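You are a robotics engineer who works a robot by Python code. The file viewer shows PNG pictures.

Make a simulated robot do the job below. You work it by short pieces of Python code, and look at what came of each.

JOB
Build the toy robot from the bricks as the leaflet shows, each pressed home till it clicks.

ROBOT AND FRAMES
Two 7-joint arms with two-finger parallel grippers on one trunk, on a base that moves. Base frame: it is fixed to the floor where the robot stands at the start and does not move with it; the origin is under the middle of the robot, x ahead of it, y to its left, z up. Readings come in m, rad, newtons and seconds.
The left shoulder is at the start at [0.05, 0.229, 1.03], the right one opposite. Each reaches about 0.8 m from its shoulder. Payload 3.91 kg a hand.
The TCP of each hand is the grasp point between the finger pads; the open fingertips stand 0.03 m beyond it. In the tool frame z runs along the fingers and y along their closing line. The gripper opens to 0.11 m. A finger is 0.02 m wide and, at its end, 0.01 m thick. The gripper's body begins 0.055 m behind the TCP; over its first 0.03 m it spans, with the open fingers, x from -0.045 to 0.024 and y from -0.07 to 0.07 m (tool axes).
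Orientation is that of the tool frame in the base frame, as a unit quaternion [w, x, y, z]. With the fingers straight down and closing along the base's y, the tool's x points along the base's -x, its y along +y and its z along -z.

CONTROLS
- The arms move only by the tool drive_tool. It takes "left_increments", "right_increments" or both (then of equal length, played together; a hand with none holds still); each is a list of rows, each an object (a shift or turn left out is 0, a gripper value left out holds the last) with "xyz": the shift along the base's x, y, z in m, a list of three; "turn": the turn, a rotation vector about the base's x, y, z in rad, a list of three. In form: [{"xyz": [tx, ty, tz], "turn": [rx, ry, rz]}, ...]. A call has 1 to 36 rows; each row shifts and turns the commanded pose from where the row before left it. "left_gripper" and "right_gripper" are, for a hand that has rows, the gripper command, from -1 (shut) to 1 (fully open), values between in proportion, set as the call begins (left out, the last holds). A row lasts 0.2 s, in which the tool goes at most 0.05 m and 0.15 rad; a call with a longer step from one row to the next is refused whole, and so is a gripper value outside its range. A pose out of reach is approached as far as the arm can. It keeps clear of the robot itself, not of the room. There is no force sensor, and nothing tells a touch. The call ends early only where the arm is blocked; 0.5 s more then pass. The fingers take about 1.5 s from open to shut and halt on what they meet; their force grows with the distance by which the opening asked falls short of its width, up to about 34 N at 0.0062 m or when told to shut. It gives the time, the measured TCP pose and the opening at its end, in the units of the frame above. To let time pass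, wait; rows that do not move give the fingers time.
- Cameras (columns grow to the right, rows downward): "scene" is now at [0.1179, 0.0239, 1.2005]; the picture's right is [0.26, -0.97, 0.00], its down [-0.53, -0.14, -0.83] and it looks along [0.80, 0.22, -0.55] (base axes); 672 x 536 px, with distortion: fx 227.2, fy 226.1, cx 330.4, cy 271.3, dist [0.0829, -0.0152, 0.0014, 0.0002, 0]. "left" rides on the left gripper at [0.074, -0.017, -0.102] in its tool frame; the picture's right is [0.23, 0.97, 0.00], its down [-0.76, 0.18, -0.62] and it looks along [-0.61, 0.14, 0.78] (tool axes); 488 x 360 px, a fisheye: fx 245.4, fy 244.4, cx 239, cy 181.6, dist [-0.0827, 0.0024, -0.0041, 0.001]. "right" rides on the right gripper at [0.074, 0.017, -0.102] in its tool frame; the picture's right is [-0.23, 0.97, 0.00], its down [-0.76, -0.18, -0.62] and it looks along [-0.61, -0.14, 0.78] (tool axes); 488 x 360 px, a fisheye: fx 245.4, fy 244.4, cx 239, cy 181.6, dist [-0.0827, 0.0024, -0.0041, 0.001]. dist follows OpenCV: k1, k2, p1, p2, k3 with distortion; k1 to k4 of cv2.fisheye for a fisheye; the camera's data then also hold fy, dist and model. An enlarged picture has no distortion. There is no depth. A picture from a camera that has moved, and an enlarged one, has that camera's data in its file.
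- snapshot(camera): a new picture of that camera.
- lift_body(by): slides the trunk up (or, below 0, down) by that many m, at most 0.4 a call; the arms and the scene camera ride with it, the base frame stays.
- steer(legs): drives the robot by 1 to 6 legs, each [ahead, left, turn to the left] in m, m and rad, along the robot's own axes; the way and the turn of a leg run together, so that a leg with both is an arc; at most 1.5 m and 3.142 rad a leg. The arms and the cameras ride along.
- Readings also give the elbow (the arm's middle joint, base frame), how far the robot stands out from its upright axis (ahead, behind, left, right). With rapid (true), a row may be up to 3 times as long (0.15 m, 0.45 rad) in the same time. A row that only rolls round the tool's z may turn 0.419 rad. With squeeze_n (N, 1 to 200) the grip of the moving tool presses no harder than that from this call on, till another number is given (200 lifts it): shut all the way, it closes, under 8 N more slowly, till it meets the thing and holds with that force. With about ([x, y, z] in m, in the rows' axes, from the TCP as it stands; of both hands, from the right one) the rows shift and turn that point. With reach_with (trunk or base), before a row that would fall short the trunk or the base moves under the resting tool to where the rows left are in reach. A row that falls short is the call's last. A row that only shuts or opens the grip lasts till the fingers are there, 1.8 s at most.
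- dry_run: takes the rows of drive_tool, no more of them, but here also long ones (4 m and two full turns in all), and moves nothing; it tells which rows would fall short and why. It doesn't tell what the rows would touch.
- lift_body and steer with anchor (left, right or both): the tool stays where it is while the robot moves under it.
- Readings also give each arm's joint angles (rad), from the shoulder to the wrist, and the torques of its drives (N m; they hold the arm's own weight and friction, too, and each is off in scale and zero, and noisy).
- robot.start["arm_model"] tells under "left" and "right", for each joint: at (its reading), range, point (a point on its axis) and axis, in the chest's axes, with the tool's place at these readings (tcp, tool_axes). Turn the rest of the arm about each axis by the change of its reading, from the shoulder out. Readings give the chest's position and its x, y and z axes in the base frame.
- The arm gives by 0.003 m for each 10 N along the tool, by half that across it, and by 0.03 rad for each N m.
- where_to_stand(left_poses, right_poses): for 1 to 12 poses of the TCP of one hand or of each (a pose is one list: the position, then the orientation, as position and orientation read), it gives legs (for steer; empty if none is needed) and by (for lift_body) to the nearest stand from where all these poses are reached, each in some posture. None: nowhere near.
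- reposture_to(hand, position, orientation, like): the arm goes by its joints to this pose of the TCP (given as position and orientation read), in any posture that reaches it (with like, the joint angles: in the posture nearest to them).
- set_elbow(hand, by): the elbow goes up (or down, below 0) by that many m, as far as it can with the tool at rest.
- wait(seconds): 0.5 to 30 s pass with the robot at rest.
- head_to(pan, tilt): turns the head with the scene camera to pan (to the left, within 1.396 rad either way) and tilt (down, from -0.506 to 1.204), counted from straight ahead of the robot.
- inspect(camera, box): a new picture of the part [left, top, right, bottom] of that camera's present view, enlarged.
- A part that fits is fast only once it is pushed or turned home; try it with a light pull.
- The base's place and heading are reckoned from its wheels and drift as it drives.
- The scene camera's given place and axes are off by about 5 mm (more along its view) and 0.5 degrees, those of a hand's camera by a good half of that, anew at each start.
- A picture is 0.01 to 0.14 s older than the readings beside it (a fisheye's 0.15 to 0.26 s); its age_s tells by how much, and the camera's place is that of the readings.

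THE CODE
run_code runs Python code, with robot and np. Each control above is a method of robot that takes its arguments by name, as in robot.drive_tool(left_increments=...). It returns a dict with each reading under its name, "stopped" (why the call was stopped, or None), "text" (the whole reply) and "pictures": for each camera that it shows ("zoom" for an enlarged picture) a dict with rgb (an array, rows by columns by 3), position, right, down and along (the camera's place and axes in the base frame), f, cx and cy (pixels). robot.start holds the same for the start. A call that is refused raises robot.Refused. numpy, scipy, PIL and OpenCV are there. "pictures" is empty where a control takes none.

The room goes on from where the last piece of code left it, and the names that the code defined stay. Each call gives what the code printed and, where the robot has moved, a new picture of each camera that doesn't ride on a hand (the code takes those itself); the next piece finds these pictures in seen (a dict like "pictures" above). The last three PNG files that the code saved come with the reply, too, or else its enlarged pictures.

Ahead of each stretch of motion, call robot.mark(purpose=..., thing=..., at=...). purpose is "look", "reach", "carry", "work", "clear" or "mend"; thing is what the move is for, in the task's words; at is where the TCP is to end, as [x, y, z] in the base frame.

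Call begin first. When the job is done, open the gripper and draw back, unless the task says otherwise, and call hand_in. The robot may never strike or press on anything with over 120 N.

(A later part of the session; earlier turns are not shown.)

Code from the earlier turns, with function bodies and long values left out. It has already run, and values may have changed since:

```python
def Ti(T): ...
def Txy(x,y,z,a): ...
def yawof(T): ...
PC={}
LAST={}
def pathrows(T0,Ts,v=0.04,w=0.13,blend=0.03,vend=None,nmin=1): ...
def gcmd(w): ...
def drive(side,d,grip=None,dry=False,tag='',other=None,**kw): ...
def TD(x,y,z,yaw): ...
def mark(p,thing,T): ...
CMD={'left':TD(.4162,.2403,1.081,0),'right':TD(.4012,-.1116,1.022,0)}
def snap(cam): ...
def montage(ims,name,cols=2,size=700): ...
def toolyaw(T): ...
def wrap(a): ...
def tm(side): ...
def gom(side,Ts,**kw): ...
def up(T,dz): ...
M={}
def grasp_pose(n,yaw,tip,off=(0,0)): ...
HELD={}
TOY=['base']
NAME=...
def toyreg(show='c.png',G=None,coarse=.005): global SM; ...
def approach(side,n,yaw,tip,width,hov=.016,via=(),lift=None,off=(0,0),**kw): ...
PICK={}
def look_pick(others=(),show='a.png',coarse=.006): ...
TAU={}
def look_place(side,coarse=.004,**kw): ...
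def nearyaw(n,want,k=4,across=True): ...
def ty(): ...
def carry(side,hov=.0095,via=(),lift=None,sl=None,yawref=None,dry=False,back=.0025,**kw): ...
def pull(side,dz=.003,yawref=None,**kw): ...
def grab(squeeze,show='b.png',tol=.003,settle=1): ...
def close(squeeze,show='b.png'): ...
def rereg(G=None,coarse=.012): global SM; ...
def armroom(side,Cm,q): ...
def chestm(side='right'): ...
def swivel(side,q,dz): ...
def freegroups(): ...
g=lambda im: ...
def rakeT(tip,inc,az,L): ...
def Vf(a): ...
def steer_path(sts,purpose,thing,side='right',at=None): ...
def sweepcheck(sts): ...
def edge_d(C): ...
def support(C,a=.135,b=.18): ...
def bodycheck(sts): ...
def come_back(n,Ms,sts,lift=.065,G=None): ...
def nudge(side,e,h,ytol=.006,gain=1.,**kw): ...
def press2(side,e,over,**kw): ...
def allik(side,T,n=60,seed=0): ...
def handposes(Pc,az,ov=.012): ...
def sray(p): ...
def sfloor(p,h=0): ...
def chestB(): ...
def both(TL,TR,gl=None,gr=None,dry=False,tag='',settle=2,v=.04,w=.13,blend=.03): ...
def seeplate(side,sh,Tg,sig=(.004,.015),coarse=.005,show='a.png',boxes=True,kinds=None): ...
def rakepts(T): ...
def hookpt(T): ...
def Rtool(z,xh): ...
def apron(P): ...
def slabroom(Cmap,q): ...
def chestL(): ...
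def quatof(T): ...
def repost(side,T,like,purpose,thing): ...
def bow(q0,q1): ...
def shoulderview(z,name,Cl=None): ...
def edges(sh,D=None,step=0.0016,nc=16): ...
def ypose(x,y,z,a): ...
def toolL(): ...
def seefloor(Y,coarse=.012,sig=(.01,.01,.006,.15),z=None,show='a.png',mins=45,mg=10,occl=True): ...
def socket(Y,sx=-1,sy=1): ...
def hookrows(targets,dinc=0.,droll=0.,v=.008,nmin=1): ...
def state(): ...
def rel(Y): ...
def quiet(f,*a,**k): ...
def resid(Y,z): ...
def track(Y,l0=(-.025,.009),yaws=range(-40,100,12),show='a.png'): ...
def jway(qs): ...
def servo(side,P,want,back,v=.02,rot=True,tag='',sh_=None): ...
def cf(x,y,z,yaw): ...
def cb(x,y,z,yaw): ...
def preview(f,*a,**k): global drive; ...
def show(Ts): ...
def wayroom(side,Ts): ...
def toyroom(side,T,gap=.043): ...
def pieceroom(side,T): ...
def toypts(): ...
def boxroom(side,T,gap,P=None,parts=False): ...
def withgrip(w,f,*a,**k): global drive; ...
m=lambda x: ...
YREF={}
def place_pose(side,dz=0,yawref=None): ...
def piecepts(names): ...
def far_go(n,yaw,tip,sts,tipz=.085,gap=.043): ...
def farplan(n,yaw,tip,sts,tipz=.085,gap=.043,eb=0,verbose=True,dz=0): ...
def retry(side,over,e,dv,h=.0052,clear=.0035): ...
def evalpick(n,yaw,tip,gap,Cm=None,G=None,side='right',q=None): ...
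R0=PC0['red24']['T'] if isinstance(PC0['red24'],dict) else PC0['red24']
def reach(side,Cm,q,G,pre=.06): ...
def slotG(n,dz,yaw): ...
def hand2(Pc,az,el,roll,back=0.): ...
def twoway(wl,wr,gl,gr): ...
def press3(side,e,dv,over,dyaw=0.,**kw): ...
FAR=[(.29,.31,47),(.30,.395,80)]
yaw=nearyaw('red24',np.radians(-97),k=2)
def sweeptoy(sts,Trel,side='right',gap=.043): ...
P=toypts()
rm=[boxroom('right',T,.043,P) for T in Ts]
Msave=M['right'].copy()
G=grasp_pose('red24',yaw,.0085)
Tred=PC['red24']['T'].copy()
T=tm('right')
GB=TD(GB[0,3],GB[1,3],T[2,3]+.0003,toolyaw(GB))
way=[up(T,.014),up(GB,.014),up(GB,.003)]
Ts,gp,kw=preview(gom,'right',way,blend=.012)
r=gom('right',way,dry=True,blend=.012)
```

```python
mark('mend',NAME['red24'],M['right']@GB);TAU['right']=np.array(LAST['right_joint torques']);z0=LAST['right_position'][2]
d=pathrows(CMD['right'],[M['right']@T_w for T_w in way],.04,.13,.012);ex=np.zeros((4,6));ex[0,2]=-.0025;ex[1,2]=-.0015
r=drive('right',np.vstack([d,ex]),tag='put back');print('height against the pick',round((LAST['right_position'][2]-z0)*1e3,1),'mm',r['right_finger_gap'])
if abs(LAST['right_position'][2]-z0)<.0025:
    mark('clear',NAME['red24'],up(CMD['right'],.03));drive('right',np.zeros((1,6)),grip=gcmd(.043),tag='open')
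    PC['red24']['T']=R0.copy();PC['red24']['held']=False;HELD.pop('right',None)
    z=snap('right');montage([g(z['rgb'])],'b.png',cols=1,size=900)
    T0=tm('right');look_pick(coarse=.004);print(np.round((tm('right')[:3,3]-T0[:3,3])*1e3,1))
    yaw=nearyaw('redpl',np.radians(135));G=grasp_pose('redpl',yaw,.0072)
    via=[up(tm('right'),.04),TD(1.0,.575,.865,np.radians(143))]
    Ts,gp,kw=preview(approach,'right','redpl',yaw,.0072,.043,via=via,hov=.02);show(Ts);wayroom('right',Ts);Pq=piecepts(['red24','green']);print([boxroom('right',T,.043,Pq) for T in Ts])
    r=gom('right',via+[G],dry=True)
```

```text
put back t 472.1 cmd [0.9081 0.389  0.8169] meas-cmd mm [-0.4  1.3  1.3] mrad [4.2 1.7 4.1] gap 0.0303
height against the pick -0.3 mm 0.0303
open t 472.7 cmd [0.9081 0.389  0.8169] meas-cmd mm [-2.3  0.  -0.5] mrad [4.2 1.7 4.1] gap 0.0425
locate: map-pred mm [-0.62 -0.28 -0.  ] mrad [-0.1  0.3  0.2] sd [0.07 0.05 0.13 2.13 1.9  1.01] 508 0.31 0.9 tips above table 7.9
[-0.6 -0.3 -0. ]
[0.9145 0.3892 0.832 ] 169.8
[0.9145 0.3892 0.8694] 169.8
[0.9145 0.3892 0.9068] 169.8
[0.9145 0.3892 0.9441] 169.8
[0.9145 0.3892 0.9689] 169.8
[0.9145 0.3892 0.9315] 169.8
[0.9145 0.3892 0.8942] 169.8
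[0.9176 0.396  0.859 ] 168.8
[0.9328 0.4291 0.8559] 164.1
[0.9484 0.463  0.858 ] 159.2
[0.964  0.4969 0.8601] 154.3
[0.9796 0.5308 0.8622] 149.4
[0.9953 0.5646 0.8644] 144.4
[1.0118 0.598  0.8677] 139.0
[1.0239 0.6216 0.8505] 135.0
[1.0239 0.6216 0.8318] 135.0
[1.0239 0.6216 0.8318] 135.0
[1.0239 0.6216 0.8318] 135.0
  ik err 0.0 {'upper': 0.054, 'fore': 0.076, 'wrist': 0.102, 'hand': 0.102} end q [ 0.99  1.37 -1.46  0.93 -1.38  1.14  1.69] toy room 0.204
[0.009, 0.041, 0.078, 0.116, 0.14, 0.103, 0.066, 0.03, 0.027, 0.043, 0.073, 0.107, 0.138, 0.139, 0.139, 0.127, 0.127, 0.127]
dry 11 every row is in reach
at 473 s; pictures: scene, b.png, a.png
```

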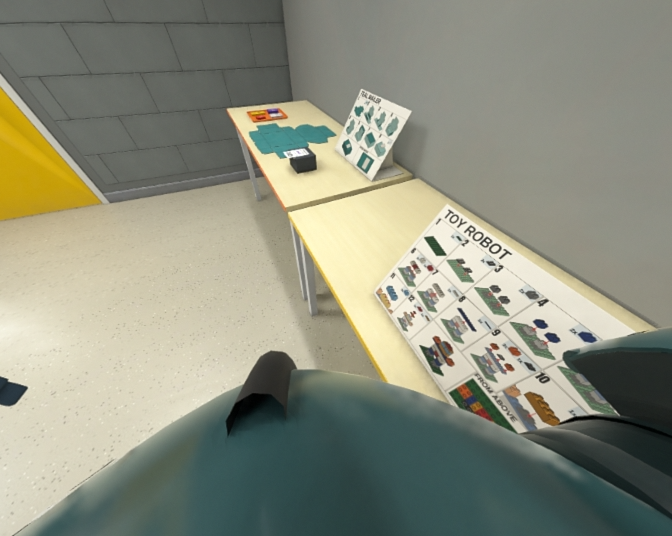

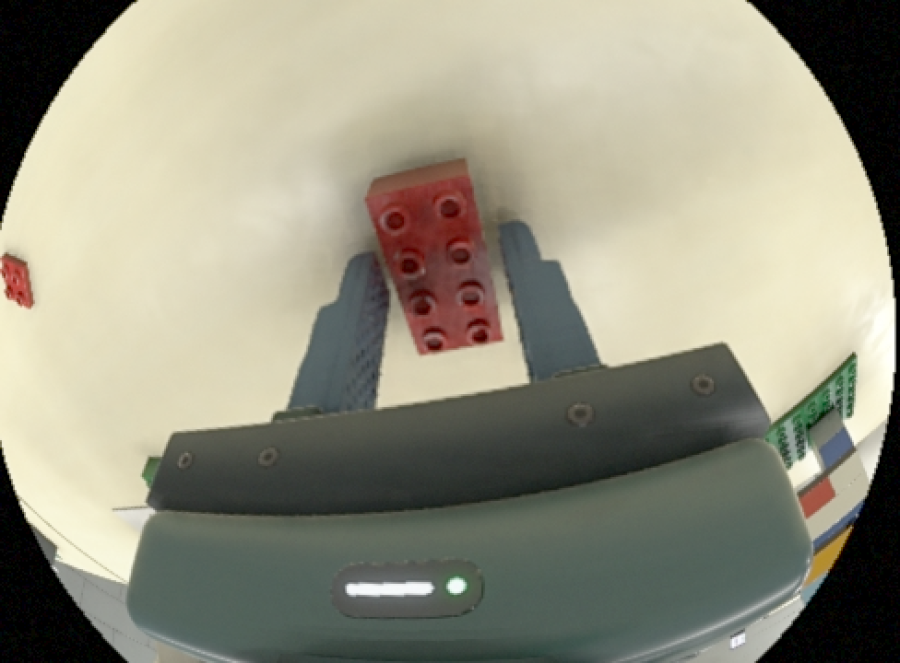

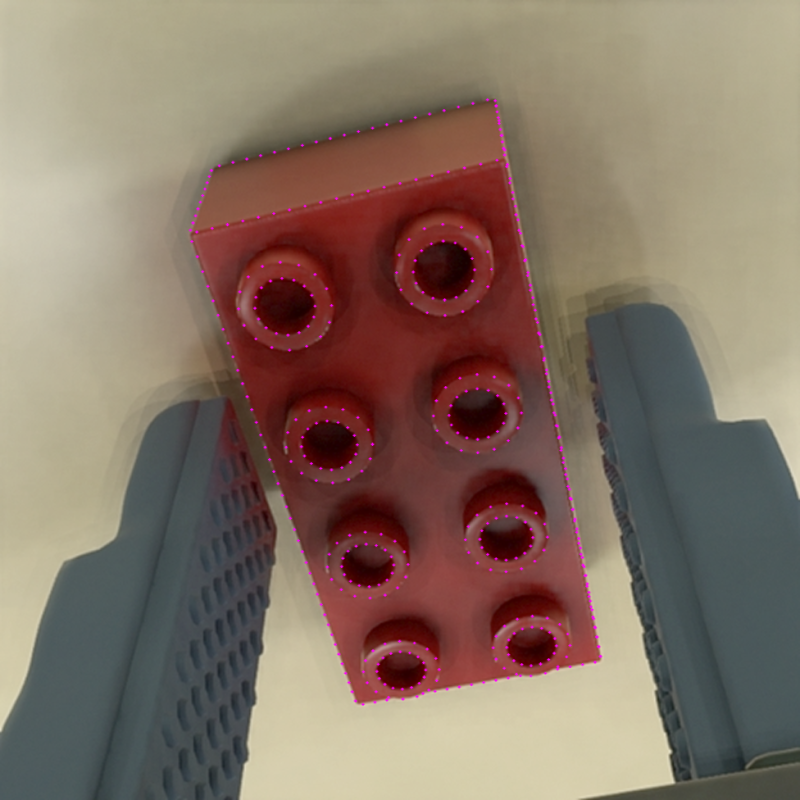

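```python
Ts,gp,kw=preview(approach,'right','redpl',yaw,.0072,.043,via=via,hov=.018,lift=.028);show(Ts);wayroom('right',Ts);rm=[boxroom('right',T,.043,Pq) for T in Ts];print(rm)
if max(T[2,3] for T in Ts)<.88 and min(rm[1:])>.012:
    approach('right','redpl',yaw,.0072,.043,via=via,hov=.018,lift=.028);look_pick(coarse=.008);print(LAST['right_joint angles'],armroom('right',chestm(),np.array(LAST['right_joint angles']))[0])
    wayroom('right',[grasp_pose('redpl',yaw,.0072)])
```

```text
[0.9145 0.3892 0.8312] 169.8
[0.9234 0.4086 0.8544] 167.0
[0.9383 0.4409 0.8566] 162.4
[0.9531 0.4732 0.8586] 157.7
[0.968  0.5055 0.8606] 153.0
[0.9829 0.5378 0.8627] 148.4
[0.9979 0.5701 0.8649] 143.6
[1.0138 0.6019 0.868 ] 138.4
[1.0239 0.6216 0.8476] 135.0
[1.0239 0.6216 0.8298] 135.0
[1.0239 0.6216 0.8298] 135.0
[1.0239 0.6216 0.8298] 135.0
  ik err 0.0 {'upper': 0.053, 'fore': 0.075, 'wrist': 0.103, 'hand': 0.128} end q [ 0.99  1.37 -1.46  0.93 -1.38  1.14  1.69] toy room 0.241
[0.008, 0.026, 0.029, 0.051, 0.081, 0.114, 0.137, 0.139, 0.138, 0.126, 0.126, 0.126]
dry 12 every row is in reach
hover redpl t 475.4 cmd [1.0158 0.6222 0.8334] meas-cmd mm [-0.2  1.4  0.5] mrad [ 1.1 -2.6  3.7] gap 0.0425
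locate: map-pred mm [2.43 1.11 0.11] mrad [ 0.1 -0.3  1.7] sd [0.12 0.12 0.2  2.6  2.43 1.88] 257 0.4 0.77 tips above table 24.4
[0.951, 1.367, -1.401, 0.939, -1.403, 1.145, 1.702] {'upper': np.float64(0.052318793010904655), 'fore': np.float64(0.07516023630408443), 'wrist': np.float64(0.21650508897326298), 'hand': np.float64(0.20305145147873663)}
  ik err 0.0 {'upper': 0.046, 'fore': 0.069, 'wrist': 0.218, 'hand': 0.211} end q [ 0.92  1.34 -1.41  0.91 -1.37  1.11  1.68] toy room 0.409
at 475 s; pictures: scene, a.png
```

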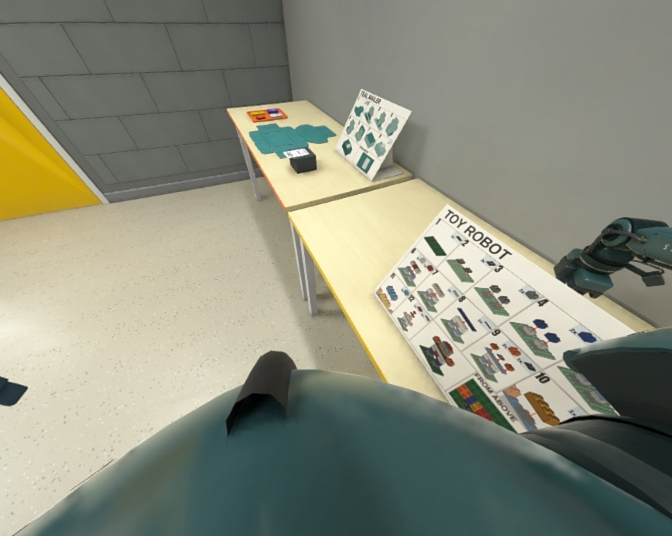

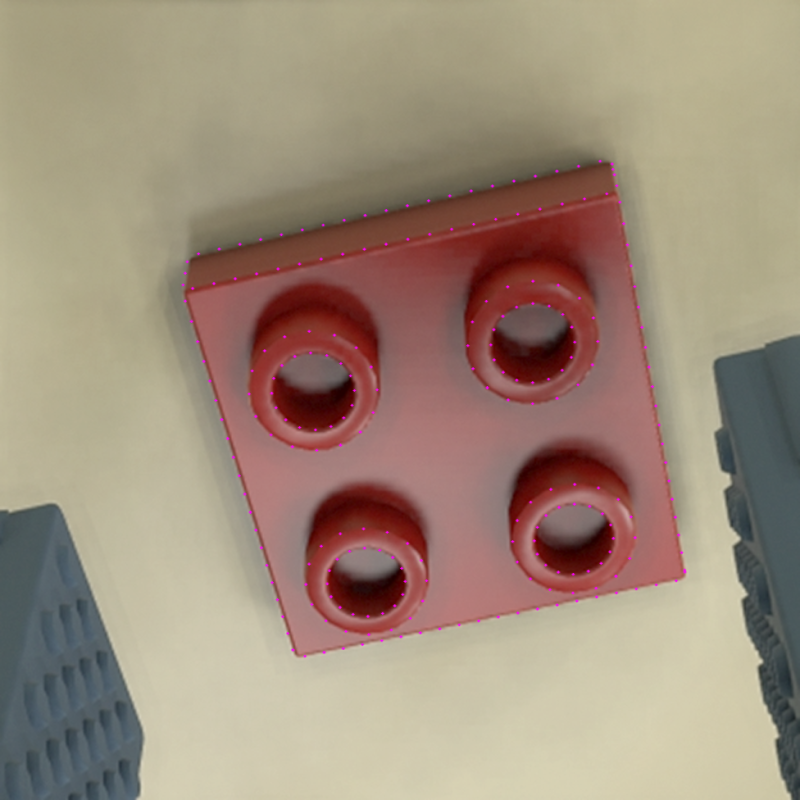

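```python
PICK['tip']=.0065
try: withgrip(.0297,grab,22,tol=.0018,settle=2)
except RuntimeError as ex:
    d_=(Ti(tm('right'))@grasp_pose('redpl',yaw,.0072))[:3,3];print(ex,np.round(d_*1e3,1))
print(LAST['right_finger_gap'],HELD.get('right'))
```

```text
down t 476.5 cmd [1.0133 0.6211 0.8155] meas-cmd mm [-2.5  2.1  0.5] mrad [ 0.3 -4.5  1.1] gap 0.0293
locate: map-pred mm [-0.2  -0.69  0.47] mrad [-0.9 -0.7  2.3] sd [0.12 0.08 0.24 2.78 2.48 2.43] 223 0.59 0.79 tips above table 7.0
  off in tool axes [ 0.3  0.6 -0.5]
close t 477.3 cmd [1.0133 0.6211 0.8155] meas-cmd mm [-2.6  2.   0.6] mrad [ 2.9 -3.4 -1.2] gap 0.0248
inhand: bottom centre in tool mm [-0.46 -0.11 37.36] mrad [ 4.8 -7.3  6.7] change [-0.53  0.12 -0.39  7.28 -4.75 -4.41] sd [0.09 0.15 0.24 3.98 7.55 3.57] 183 0.44 0.84
0.0248 {'n': 'redpl', 'T': array([[ 0.0067, -1.    ,  0.0073, -0.0005],
       [-1.    , -0.0067,  0.0048, -0.0001],
       [-0.0047, -0.0073, -1.    ,  0.0374],
       [ 0.    ,  0.    ,  0.    ,  1.    ]])}
at 477 s; pictures: scene, b.png
```

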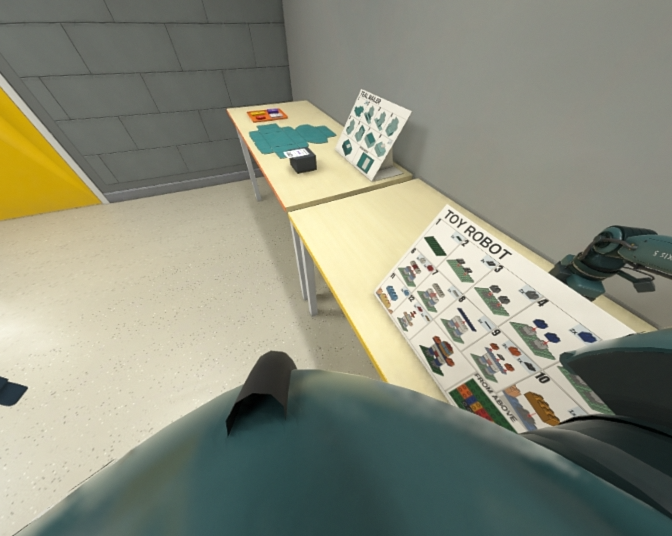

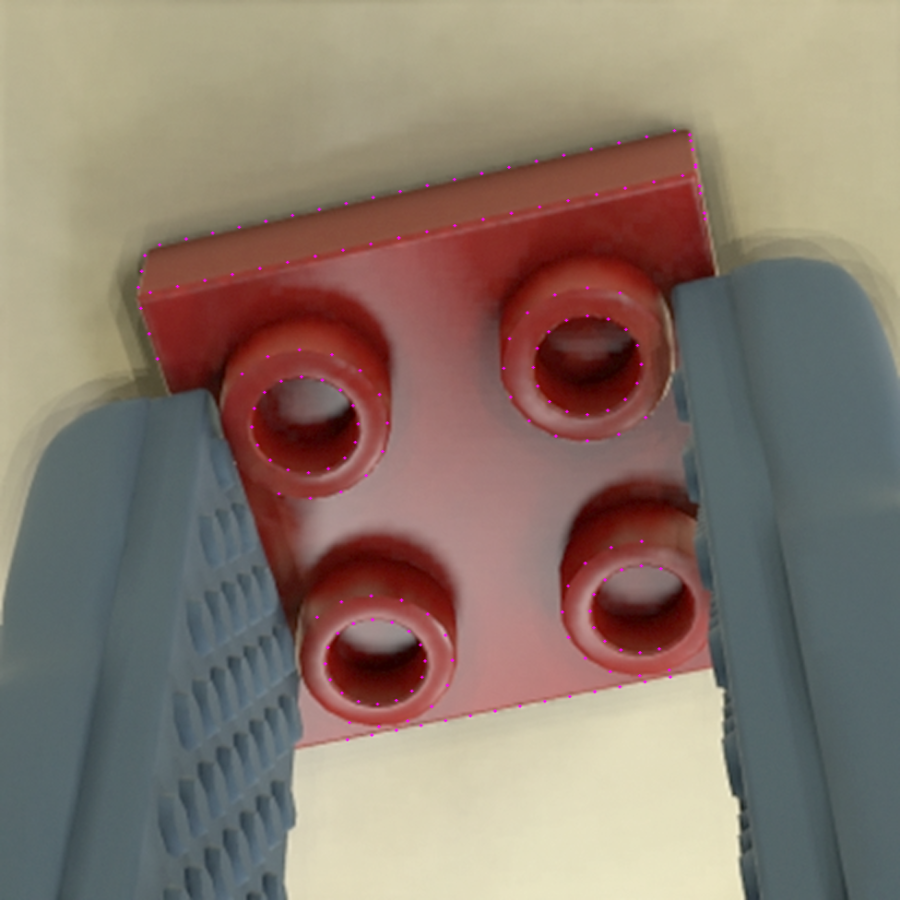

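```python
T=tm('right');Tl=Txy(-.05,-.05,.08,0)@T;way=[up(T,.02),Tl];Ts,gp,kw=preview(gom,'right',way,blend=.015);wayroom('right',Ts)
BACK2=[(.29,.31,47),(.328,.272,13)];bodycheck(BACK2);print(sweeptoy(BACK2,Ti(chestm())@Tl))
YREF['right']=ty()-np.pi/2;at=Msave@place_pose('right');mark('carry',NAME['redpl'],at)
gom('right',way,blend=.015,settle=0,tag='lift');M['right']=Msave.copy();M['left']=M['left']
if LAST['right_finger_gap']>.024:
    sweepcheck(BACK2);steer_path(BACK2,'carry',NAME['redpl'],at=at)
    vs=rereg(G=[list(TOY)]);print(chestm()[:3,3],np.degrees(yawof(chestm())),tm('right')[:3,3],np.degrees(toolyaw(tm('right'))))
    yr=ty()-np.pi/2;YREF['right']=yr;T=tm('right');P_=place_pose('right');print(P_[:3,3],np.degrees(toolyaw(P_)),np.degrees(wrap(toolyaw(P_)-toolyaw(T))),LAST['right_joint angles'])
```

```text
ik err 0.0 {'upper': 0.05, 'fore': 0.073, 'wrist': 0.164, 'hand': 0.13} end q [ 0.96  1.71 -1.39  1.46 -1.43  1.15  1.9 ] toy room 0.362
body room [[0.019, 0.01, 0.005, 0.003, 0.004, 0.009, 0.017], [0.017, 0.014, 0.014, 0.016, 0.021, 0.029, 0.039]]
0.16
lift t 478.6 cmd [0.9637 0.5707 0.8955] meas-cmd mm [-1.5  3.2 -1.6] mrad [ 4.5  0.3 -1.2] gap 0.0248
{'left': {'upper': 0.397, 'fore': 0.268, 'wrist': 0.23, 'hand': 0.196}, 'right': {'upper': 0.112, 'fore': 0.116, 'wrist': 0.161, 'hand': 0.128}} hand-toy 0.294 tips 0.085 end [ 0.7584 -0.2747  0.8908]
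steer t 482.3 legs [[-0.08, -0.029, -0.572], [0.014, -0.053, -0.593]] chest [0.3216, 0.2704, 1.1885] 13.44 stopped None [array([ 0.7, -0.9, -0.8]), array([ 1.4,  2.4, -1.2])] gaps 0.0435 0.0248
scenereg [-4.25  0.15 -3.46] [ 0.5 -9.3 -6.7] 4307 0.29 0.93
  map shift at table [ 0.8 -2.   0. ] -6.7
[0.3301 0.2742 1.185 ] 12.73115953237691 [ 0.7547 -0.2774  0.8918] 68.13831642999021
[0.6756 0.1945 0.9656] -157.7248304507335 134.1368531192763 [0.939, 1.703, -1.379, 1.463, -1.435, 1.143, 1.915]
at 482 s; pictures: scene, 1375_zoom.png
```

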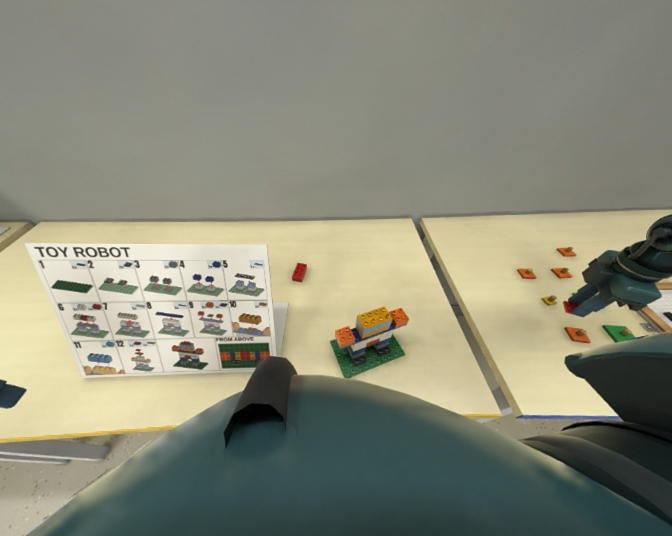

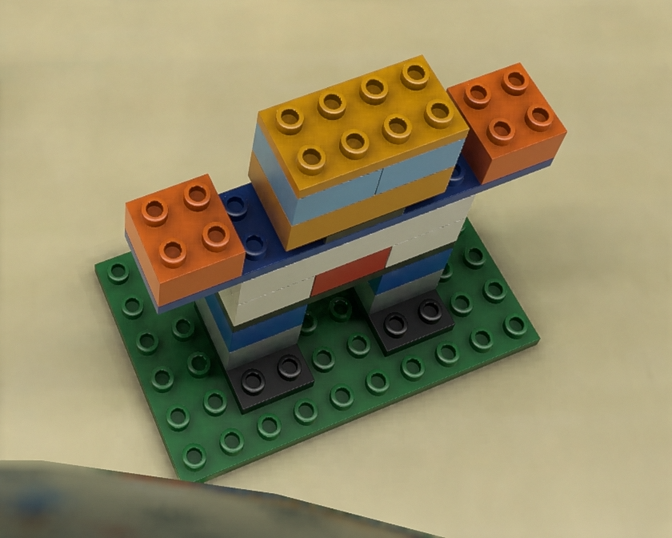

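```python
Tm0=tm('right');y0=toolyaw(Tm0)
via=[TD(.755,-.09,.965,y0+np.radians(52)),TD(.705,.11,1.015,y0+np.radians(108))]
Ts,gp,kw=preview(carry,'right',via=via,yawref=yr,hov=.0115,dry=True);wayroom('right',Ts);P=toypts()
pr=[round(float(pieceroom('right',T)),3) for T in Ts];br=[boxroom('right',T,.025,P) for T in Ts];print(pr,br);show(Ts)
if min(pr)>=.006 and min(br)>.012 and max(T[2,3] for T in Ts)<1.03:
    carry('right',via=via,yawref=yr,hov=.0115);e=look_place('right',coarse=.008);print(LAST['right_joint angles'])
```

```text
ik err 0.0 {'upper': 0.431, 'fore': 0.221, 'wrist': 0.198, 'hand': 0.165} end q [ 1.18  0.81 -1.23  2.33 -1.73  1.79  1.29] toy room 0.014
[0.362, 0.338, 0.314, 0.29, 0.266, 0.242, 0.216, 0.191, 0.165, 0.14, 0.117, 0.097, 0.081, 0.073, 0.066, 0.05, 0.039, 0.034, 0.028, 0.016, 0.011, 0.008, 0.007, 0.007, 0.007] [0.318, 0.302, 0.287, 0.272, 0.255, 0.236, 0.216, 0.194, 0.17, 0.145, 0.121, 0.101, 0.086, 0.078, 0.068, 0.054, 0.046, 0.042, 0.036, 0.024, 0.019, 0.016, 0.015, 0.015, 0.015]
[ 0.7547 -0.2646  0.8968] 71.7
[ 0.7548 -0.2388  0.9069] 78.9
[ 0.7548 -0.213   0.9169] 86.0
[ 0.7549 -0.1873  0.927 ] 93.1
[ 0.7549 -0.1615  0.9371] 100.3
[ 0.7549 -0.1358  0.9471] 107.4
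[ 0.755  -0.11    0.9572] 114.6
[ 0.753  -0.0843  0.9661] 121.7
[ 0.7472 -0.0588  0.9728] 128.9
[ 0.7408 -0.0333  0.9792] 136.0
[ 0.7344 -0.0078  0.9856] 143.2
[0.7281 0.0178 0.9919] 150.3
[0.7217 0.0433 0.9983] 157.5
[0.7153 0.0688 1.0047] 164.6
[0.7089 0.0943 1.011 ] 171.7
[0.7001 0.1196 1.0128] 178.9
[0.6882 0.1444 1.0086] -174.0
[0.6761 0.1693 1.004 ] -166.8
[0.6643 0.194  0.9984] -159.7
[0.6659 0.1987 0.9861] -157.7
[0.6694 0.1971 0.9811] -157.7
[0.6714 0.1963 0.9784] -157.7
[0.6724 0.1959 0.9771] -157.7
[0.6724 0.1959 0.9771] -157.7
[0.6724 0.1959 0.9771] -157.7
dry 25 every row is in reach
carry redpl t 487.4 cmd [0.6649 0.1963 0.9807] meas-cmd mm [ 0.6  1.5 -0.6] mrad [ 3.1  4.7 -0.5] gap 0.0248
inhand: bottom centre in tool mm [-0.21  0.08 36.91] mrad [-5.2 -1.5  3.4] change [-0.18 -0.25  0.45 -5.8   9.93  3.27] sd [0.1  0.17 0.27 4.42 8.28 4.04] 190 0.66 0.68
toyview: tool-pred [ 0.18 -0.8  -1.96] [ 3.5  5.6 -4. ] hand change [ 0.02 -0.   -0.1  -0.26  1.68  0.6 ] fit 4101 0.35 0.89
  piece-place (toy axes) mm [-1.73 -2.52  9.88] mrad [-5.1 -1.5 -0.1] sd [0.04 0.03 0.08 0.28 0.25 0.34 0.08 0.15 0.24 3.98 6.02 3.02]
[1.239, 0.822, -1.3, 2.313, -1.714, 1.735, 1.283]
at 487 s; pictures: scene, a.png
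```

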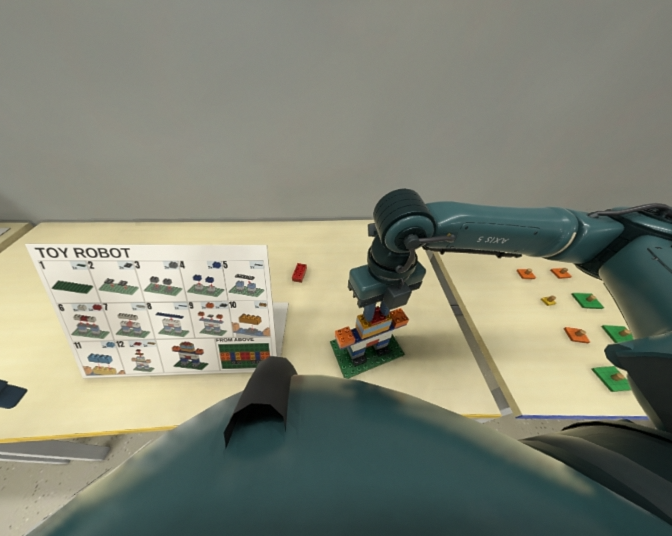

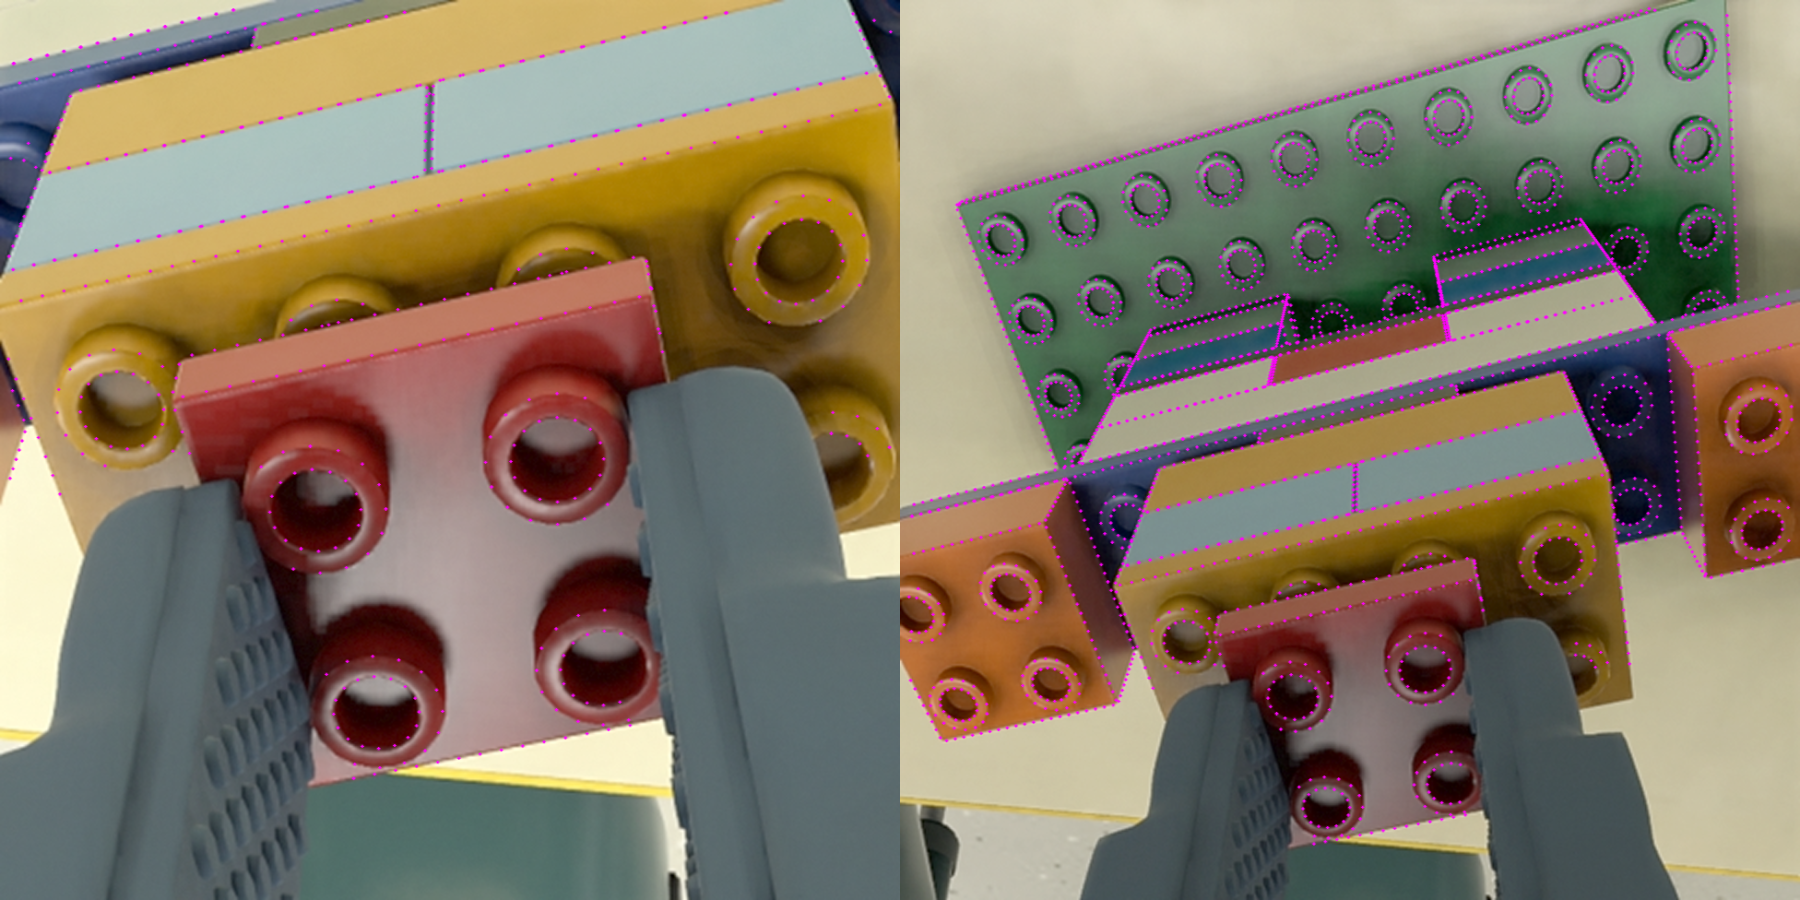

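```python
e2=e.copy();e2[1]+=.0003
e=nudge('right',e2,.0053)
ok=abs(e[0])<.00055 and -.00075<e[1]<.0001;print('window',ok)
if ok: e=press3('right',e,(0,0),.007)
```

```text
trim t 488.1 cmd [0.6676 0.1955 0.9762] meas-cmd mm [ 0.5  1.  -0.5] mrad [3.1 4.7 1.8] gap 0.0248
toyview: tool-pred [-0.28  0.83  0.55] [ 4.   5.5 -1.2] hand change [ 0.03 -0.01 -0.03 -0.23 -0.47  0.8 ] fit 3871 0.33 0.9
  piece-place (toy axes) mm [-0.87 -0.23  5.83] mrad [-4.6 -0.6 -0.5] sd [0.04 0.04 0.08 0.29 0.26 0.35 0.07 0.15 0.23 3.7  5.88 2.97]
window False
at 488 s; pictures: scene, a.png
```

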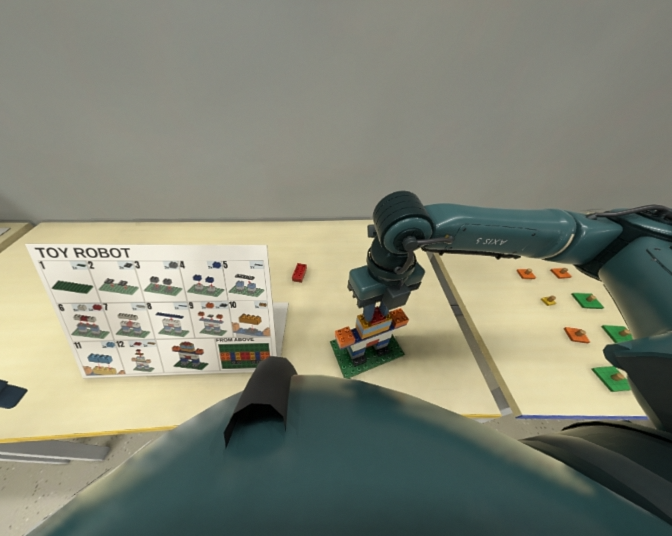

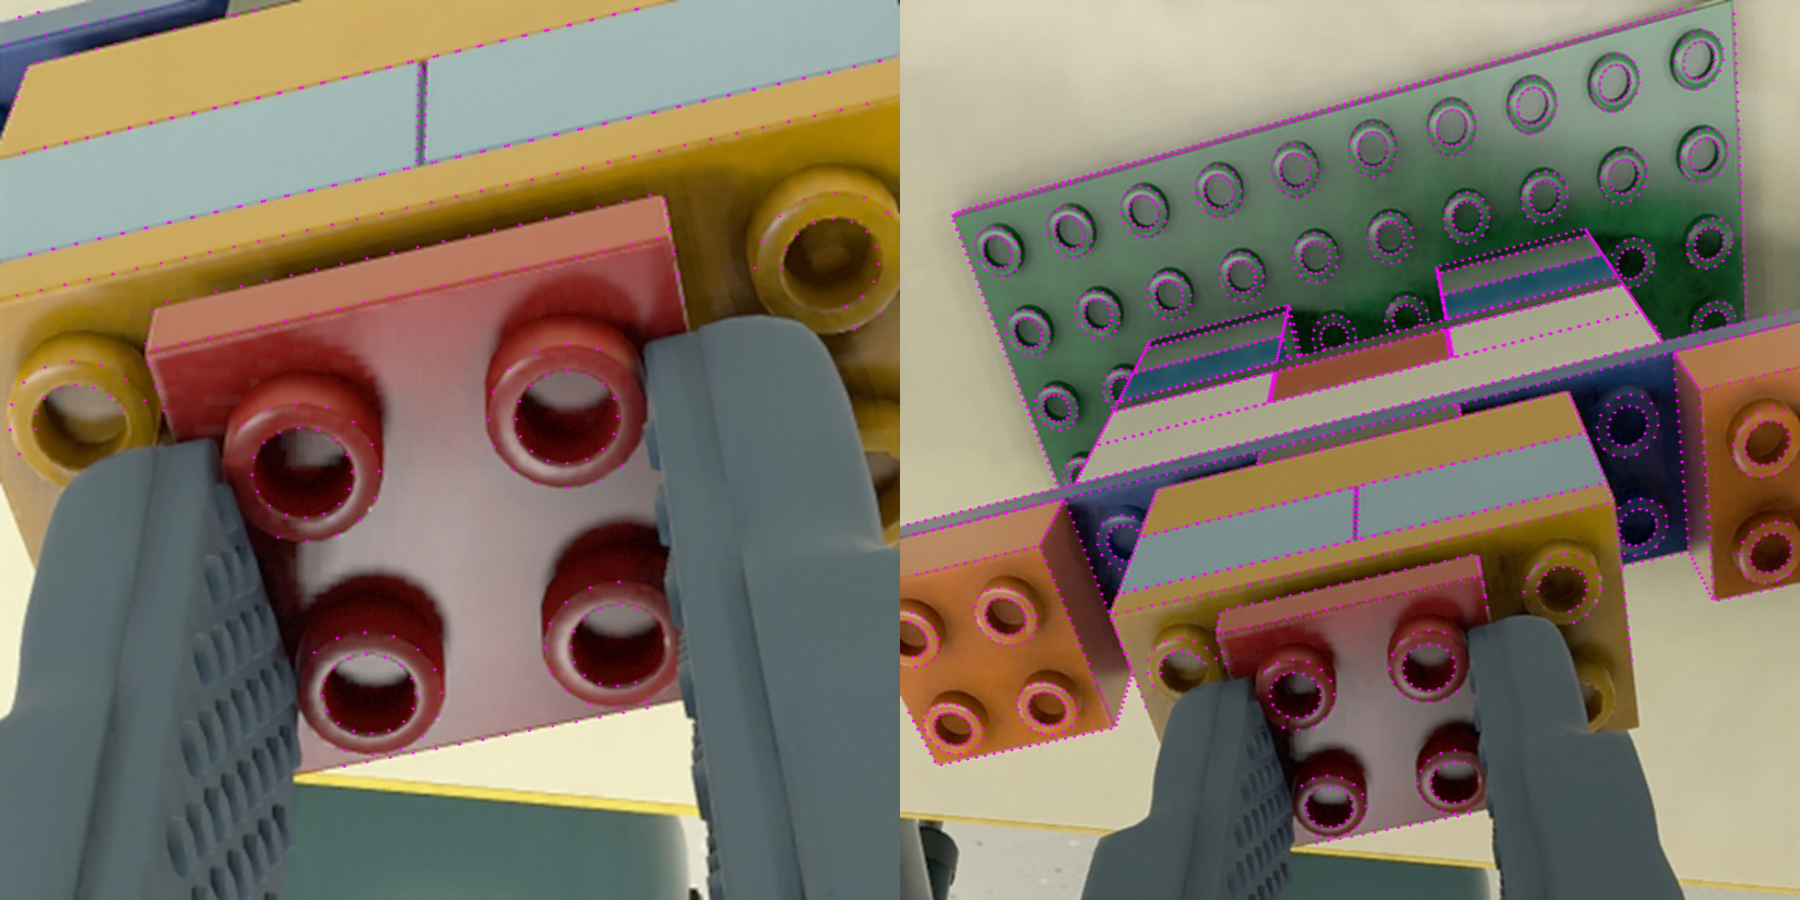

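```python
e2=e.copy();e2[1]=0
e=nudge('right',e2,.0050,gain=.7)
ok=abs(e[0])<.00055 and -.0007<e[1]<.00035;print('window',ok)
if ok: e=press3('right',e,(0,0),.007)
```

```text
trim t 488.8 cmd [0.6678 0.1949 0.9753] meas-cmd mm [ 0.6  1.8 -0.6] mrad [3.1 4.7 3. ] gap 0.0248
toyview: tool-pred [-0.46 -0.4  -0.12] [4.2 5.3 0.3] hand change [ 0.    0.01 -0.02  0.05  0.05  0.12] fit 3838 0.33 0.9
  piece-place (toy axes) mm [-0.03 -0.8   4.87] mrad [-4.4 -0.5 -0.1] sd [0.04 0.04 0.08 0.29 0.27 0.35 0.07 0.15 0.24 3.72 5.93 2.96]
window False
at 489 s; pictures: scene, a.png
```

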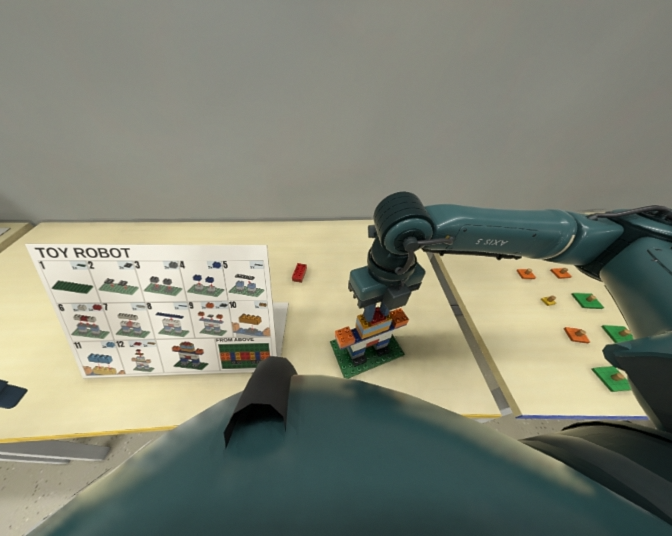

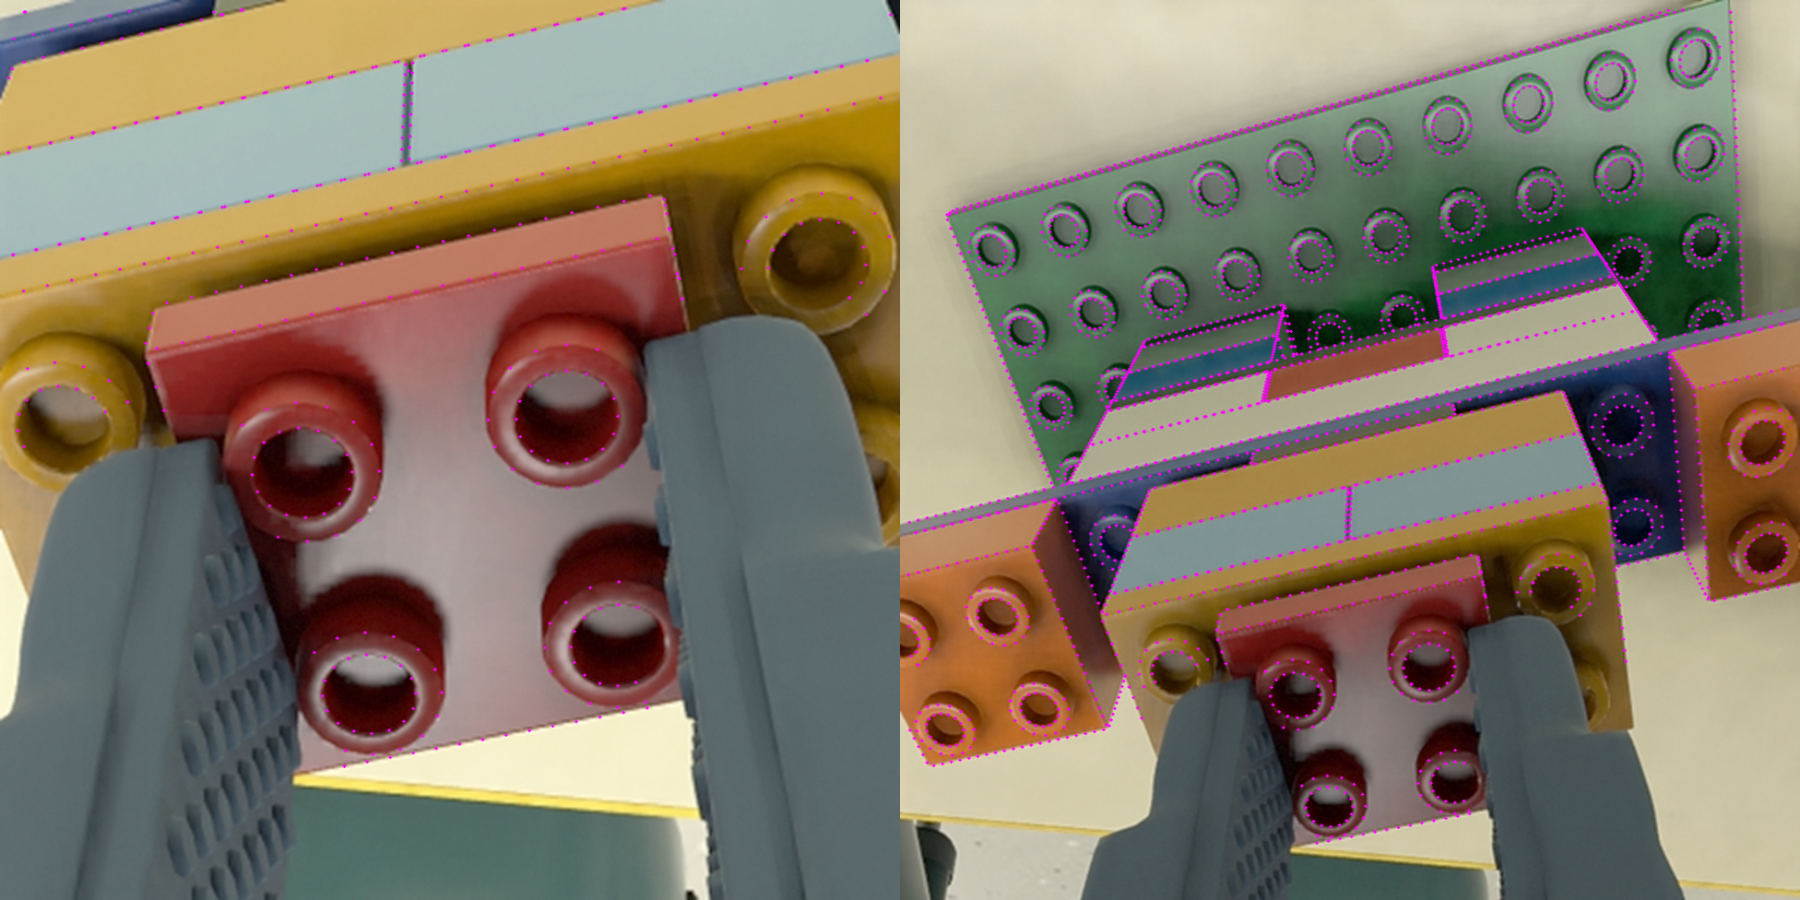

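```python
e=press3('right',e,(0,.00035),.007)
```

```text
press t 490.3 cmd [0.6682 0.1951 0.9635] meas-cmd mm [1.6 2.4 6.7] mrad [-0.8  3.9 -1.2] gap 0.0248
  force (16.2, array([-1.9, -4.1, 18.4]))
toyview: tool-pred [ 0.4  -0.01 -1.09] [ 3.3  1.1 -2.4] hand change [-0.02 -0.06  0.16  0.91 -0.8   0.93] fit 3780 0.29 0.91
  piece-place (toy axes) mm [0.05 0.43 0.57] mrad [-1.8 -2.1 -1.5] sd [0.04 0.04 0.08 0.31 0.26 0.34 0.07 0.13 0.21 3.39 5.73 2.86]
at 490 s; pictures: scene, a.png
```

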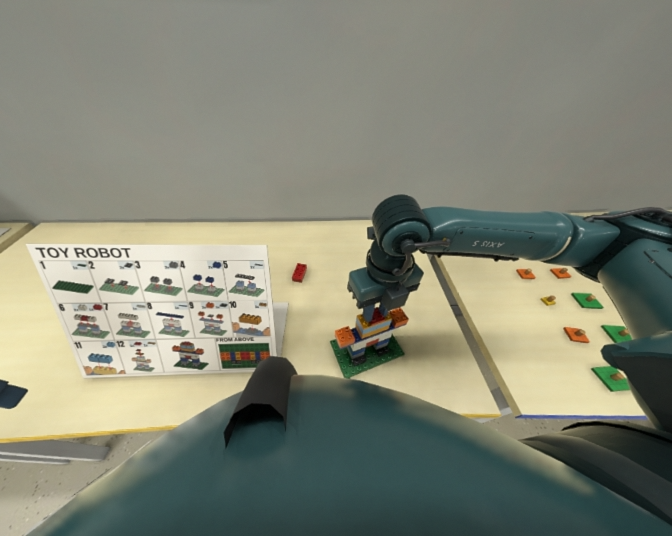

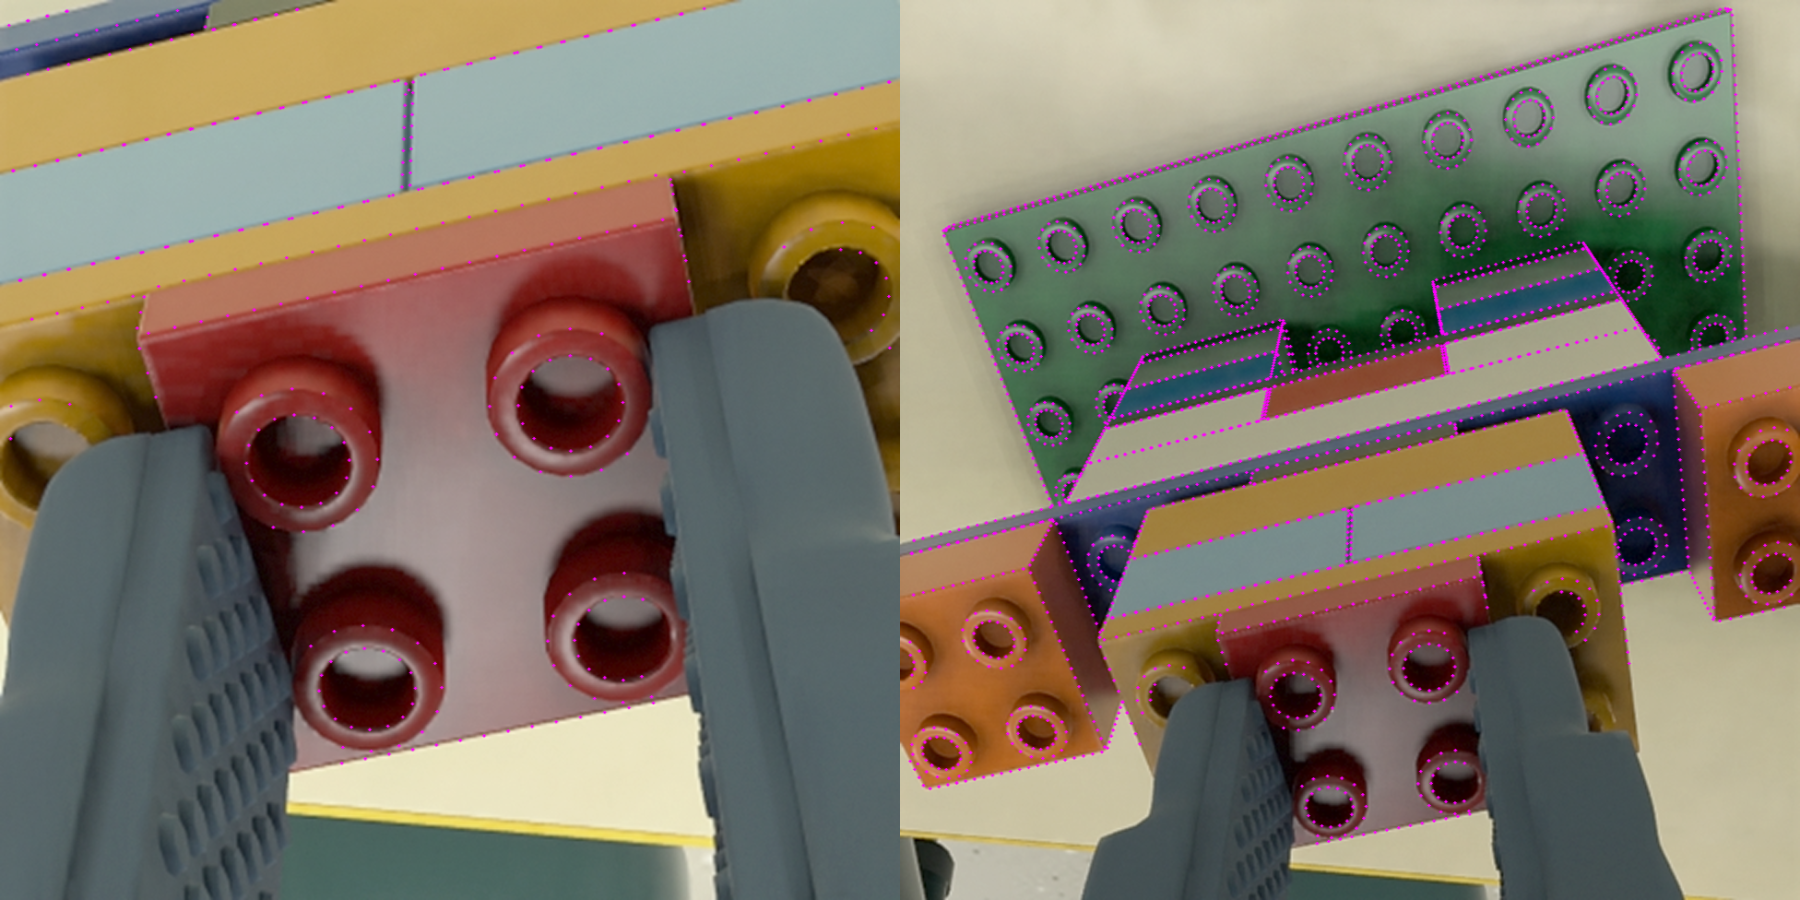

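```python
z0=LAST['right_position'][2];e=pull('right',dz=.0033);rose=LAST['right_position'][2]-z0
```

```text
pull t 491.2 cmd [0.6682 0.1951 0.9736] meas-cmd mm [ 1.3  2.6 -1.4] mrad [2.7 6.7 0.8] gap 0.0248
  force (-2.3, array([-0.3, -0.5, -1.9])) hand rose mm 2.0
toyview: tool-pred [ 0.52 -0.09 -0.87] [ 4.3  2.  -1.2] hand change [ 0.02 -0.02  0.03 -0.04 -0.45  0.12] fit 3767 0.31 0.89
  piece-place (toy axes) mm [0.08 0.45 0.66] mrad [-2.2 -0.4 -1.1] sd [0.04 0.04 0.08 0.31 0.26 0.35 0.07 0.12 0.21 3.38 5.75 2.84]
at 491 s; pictures: scene, a.png
```

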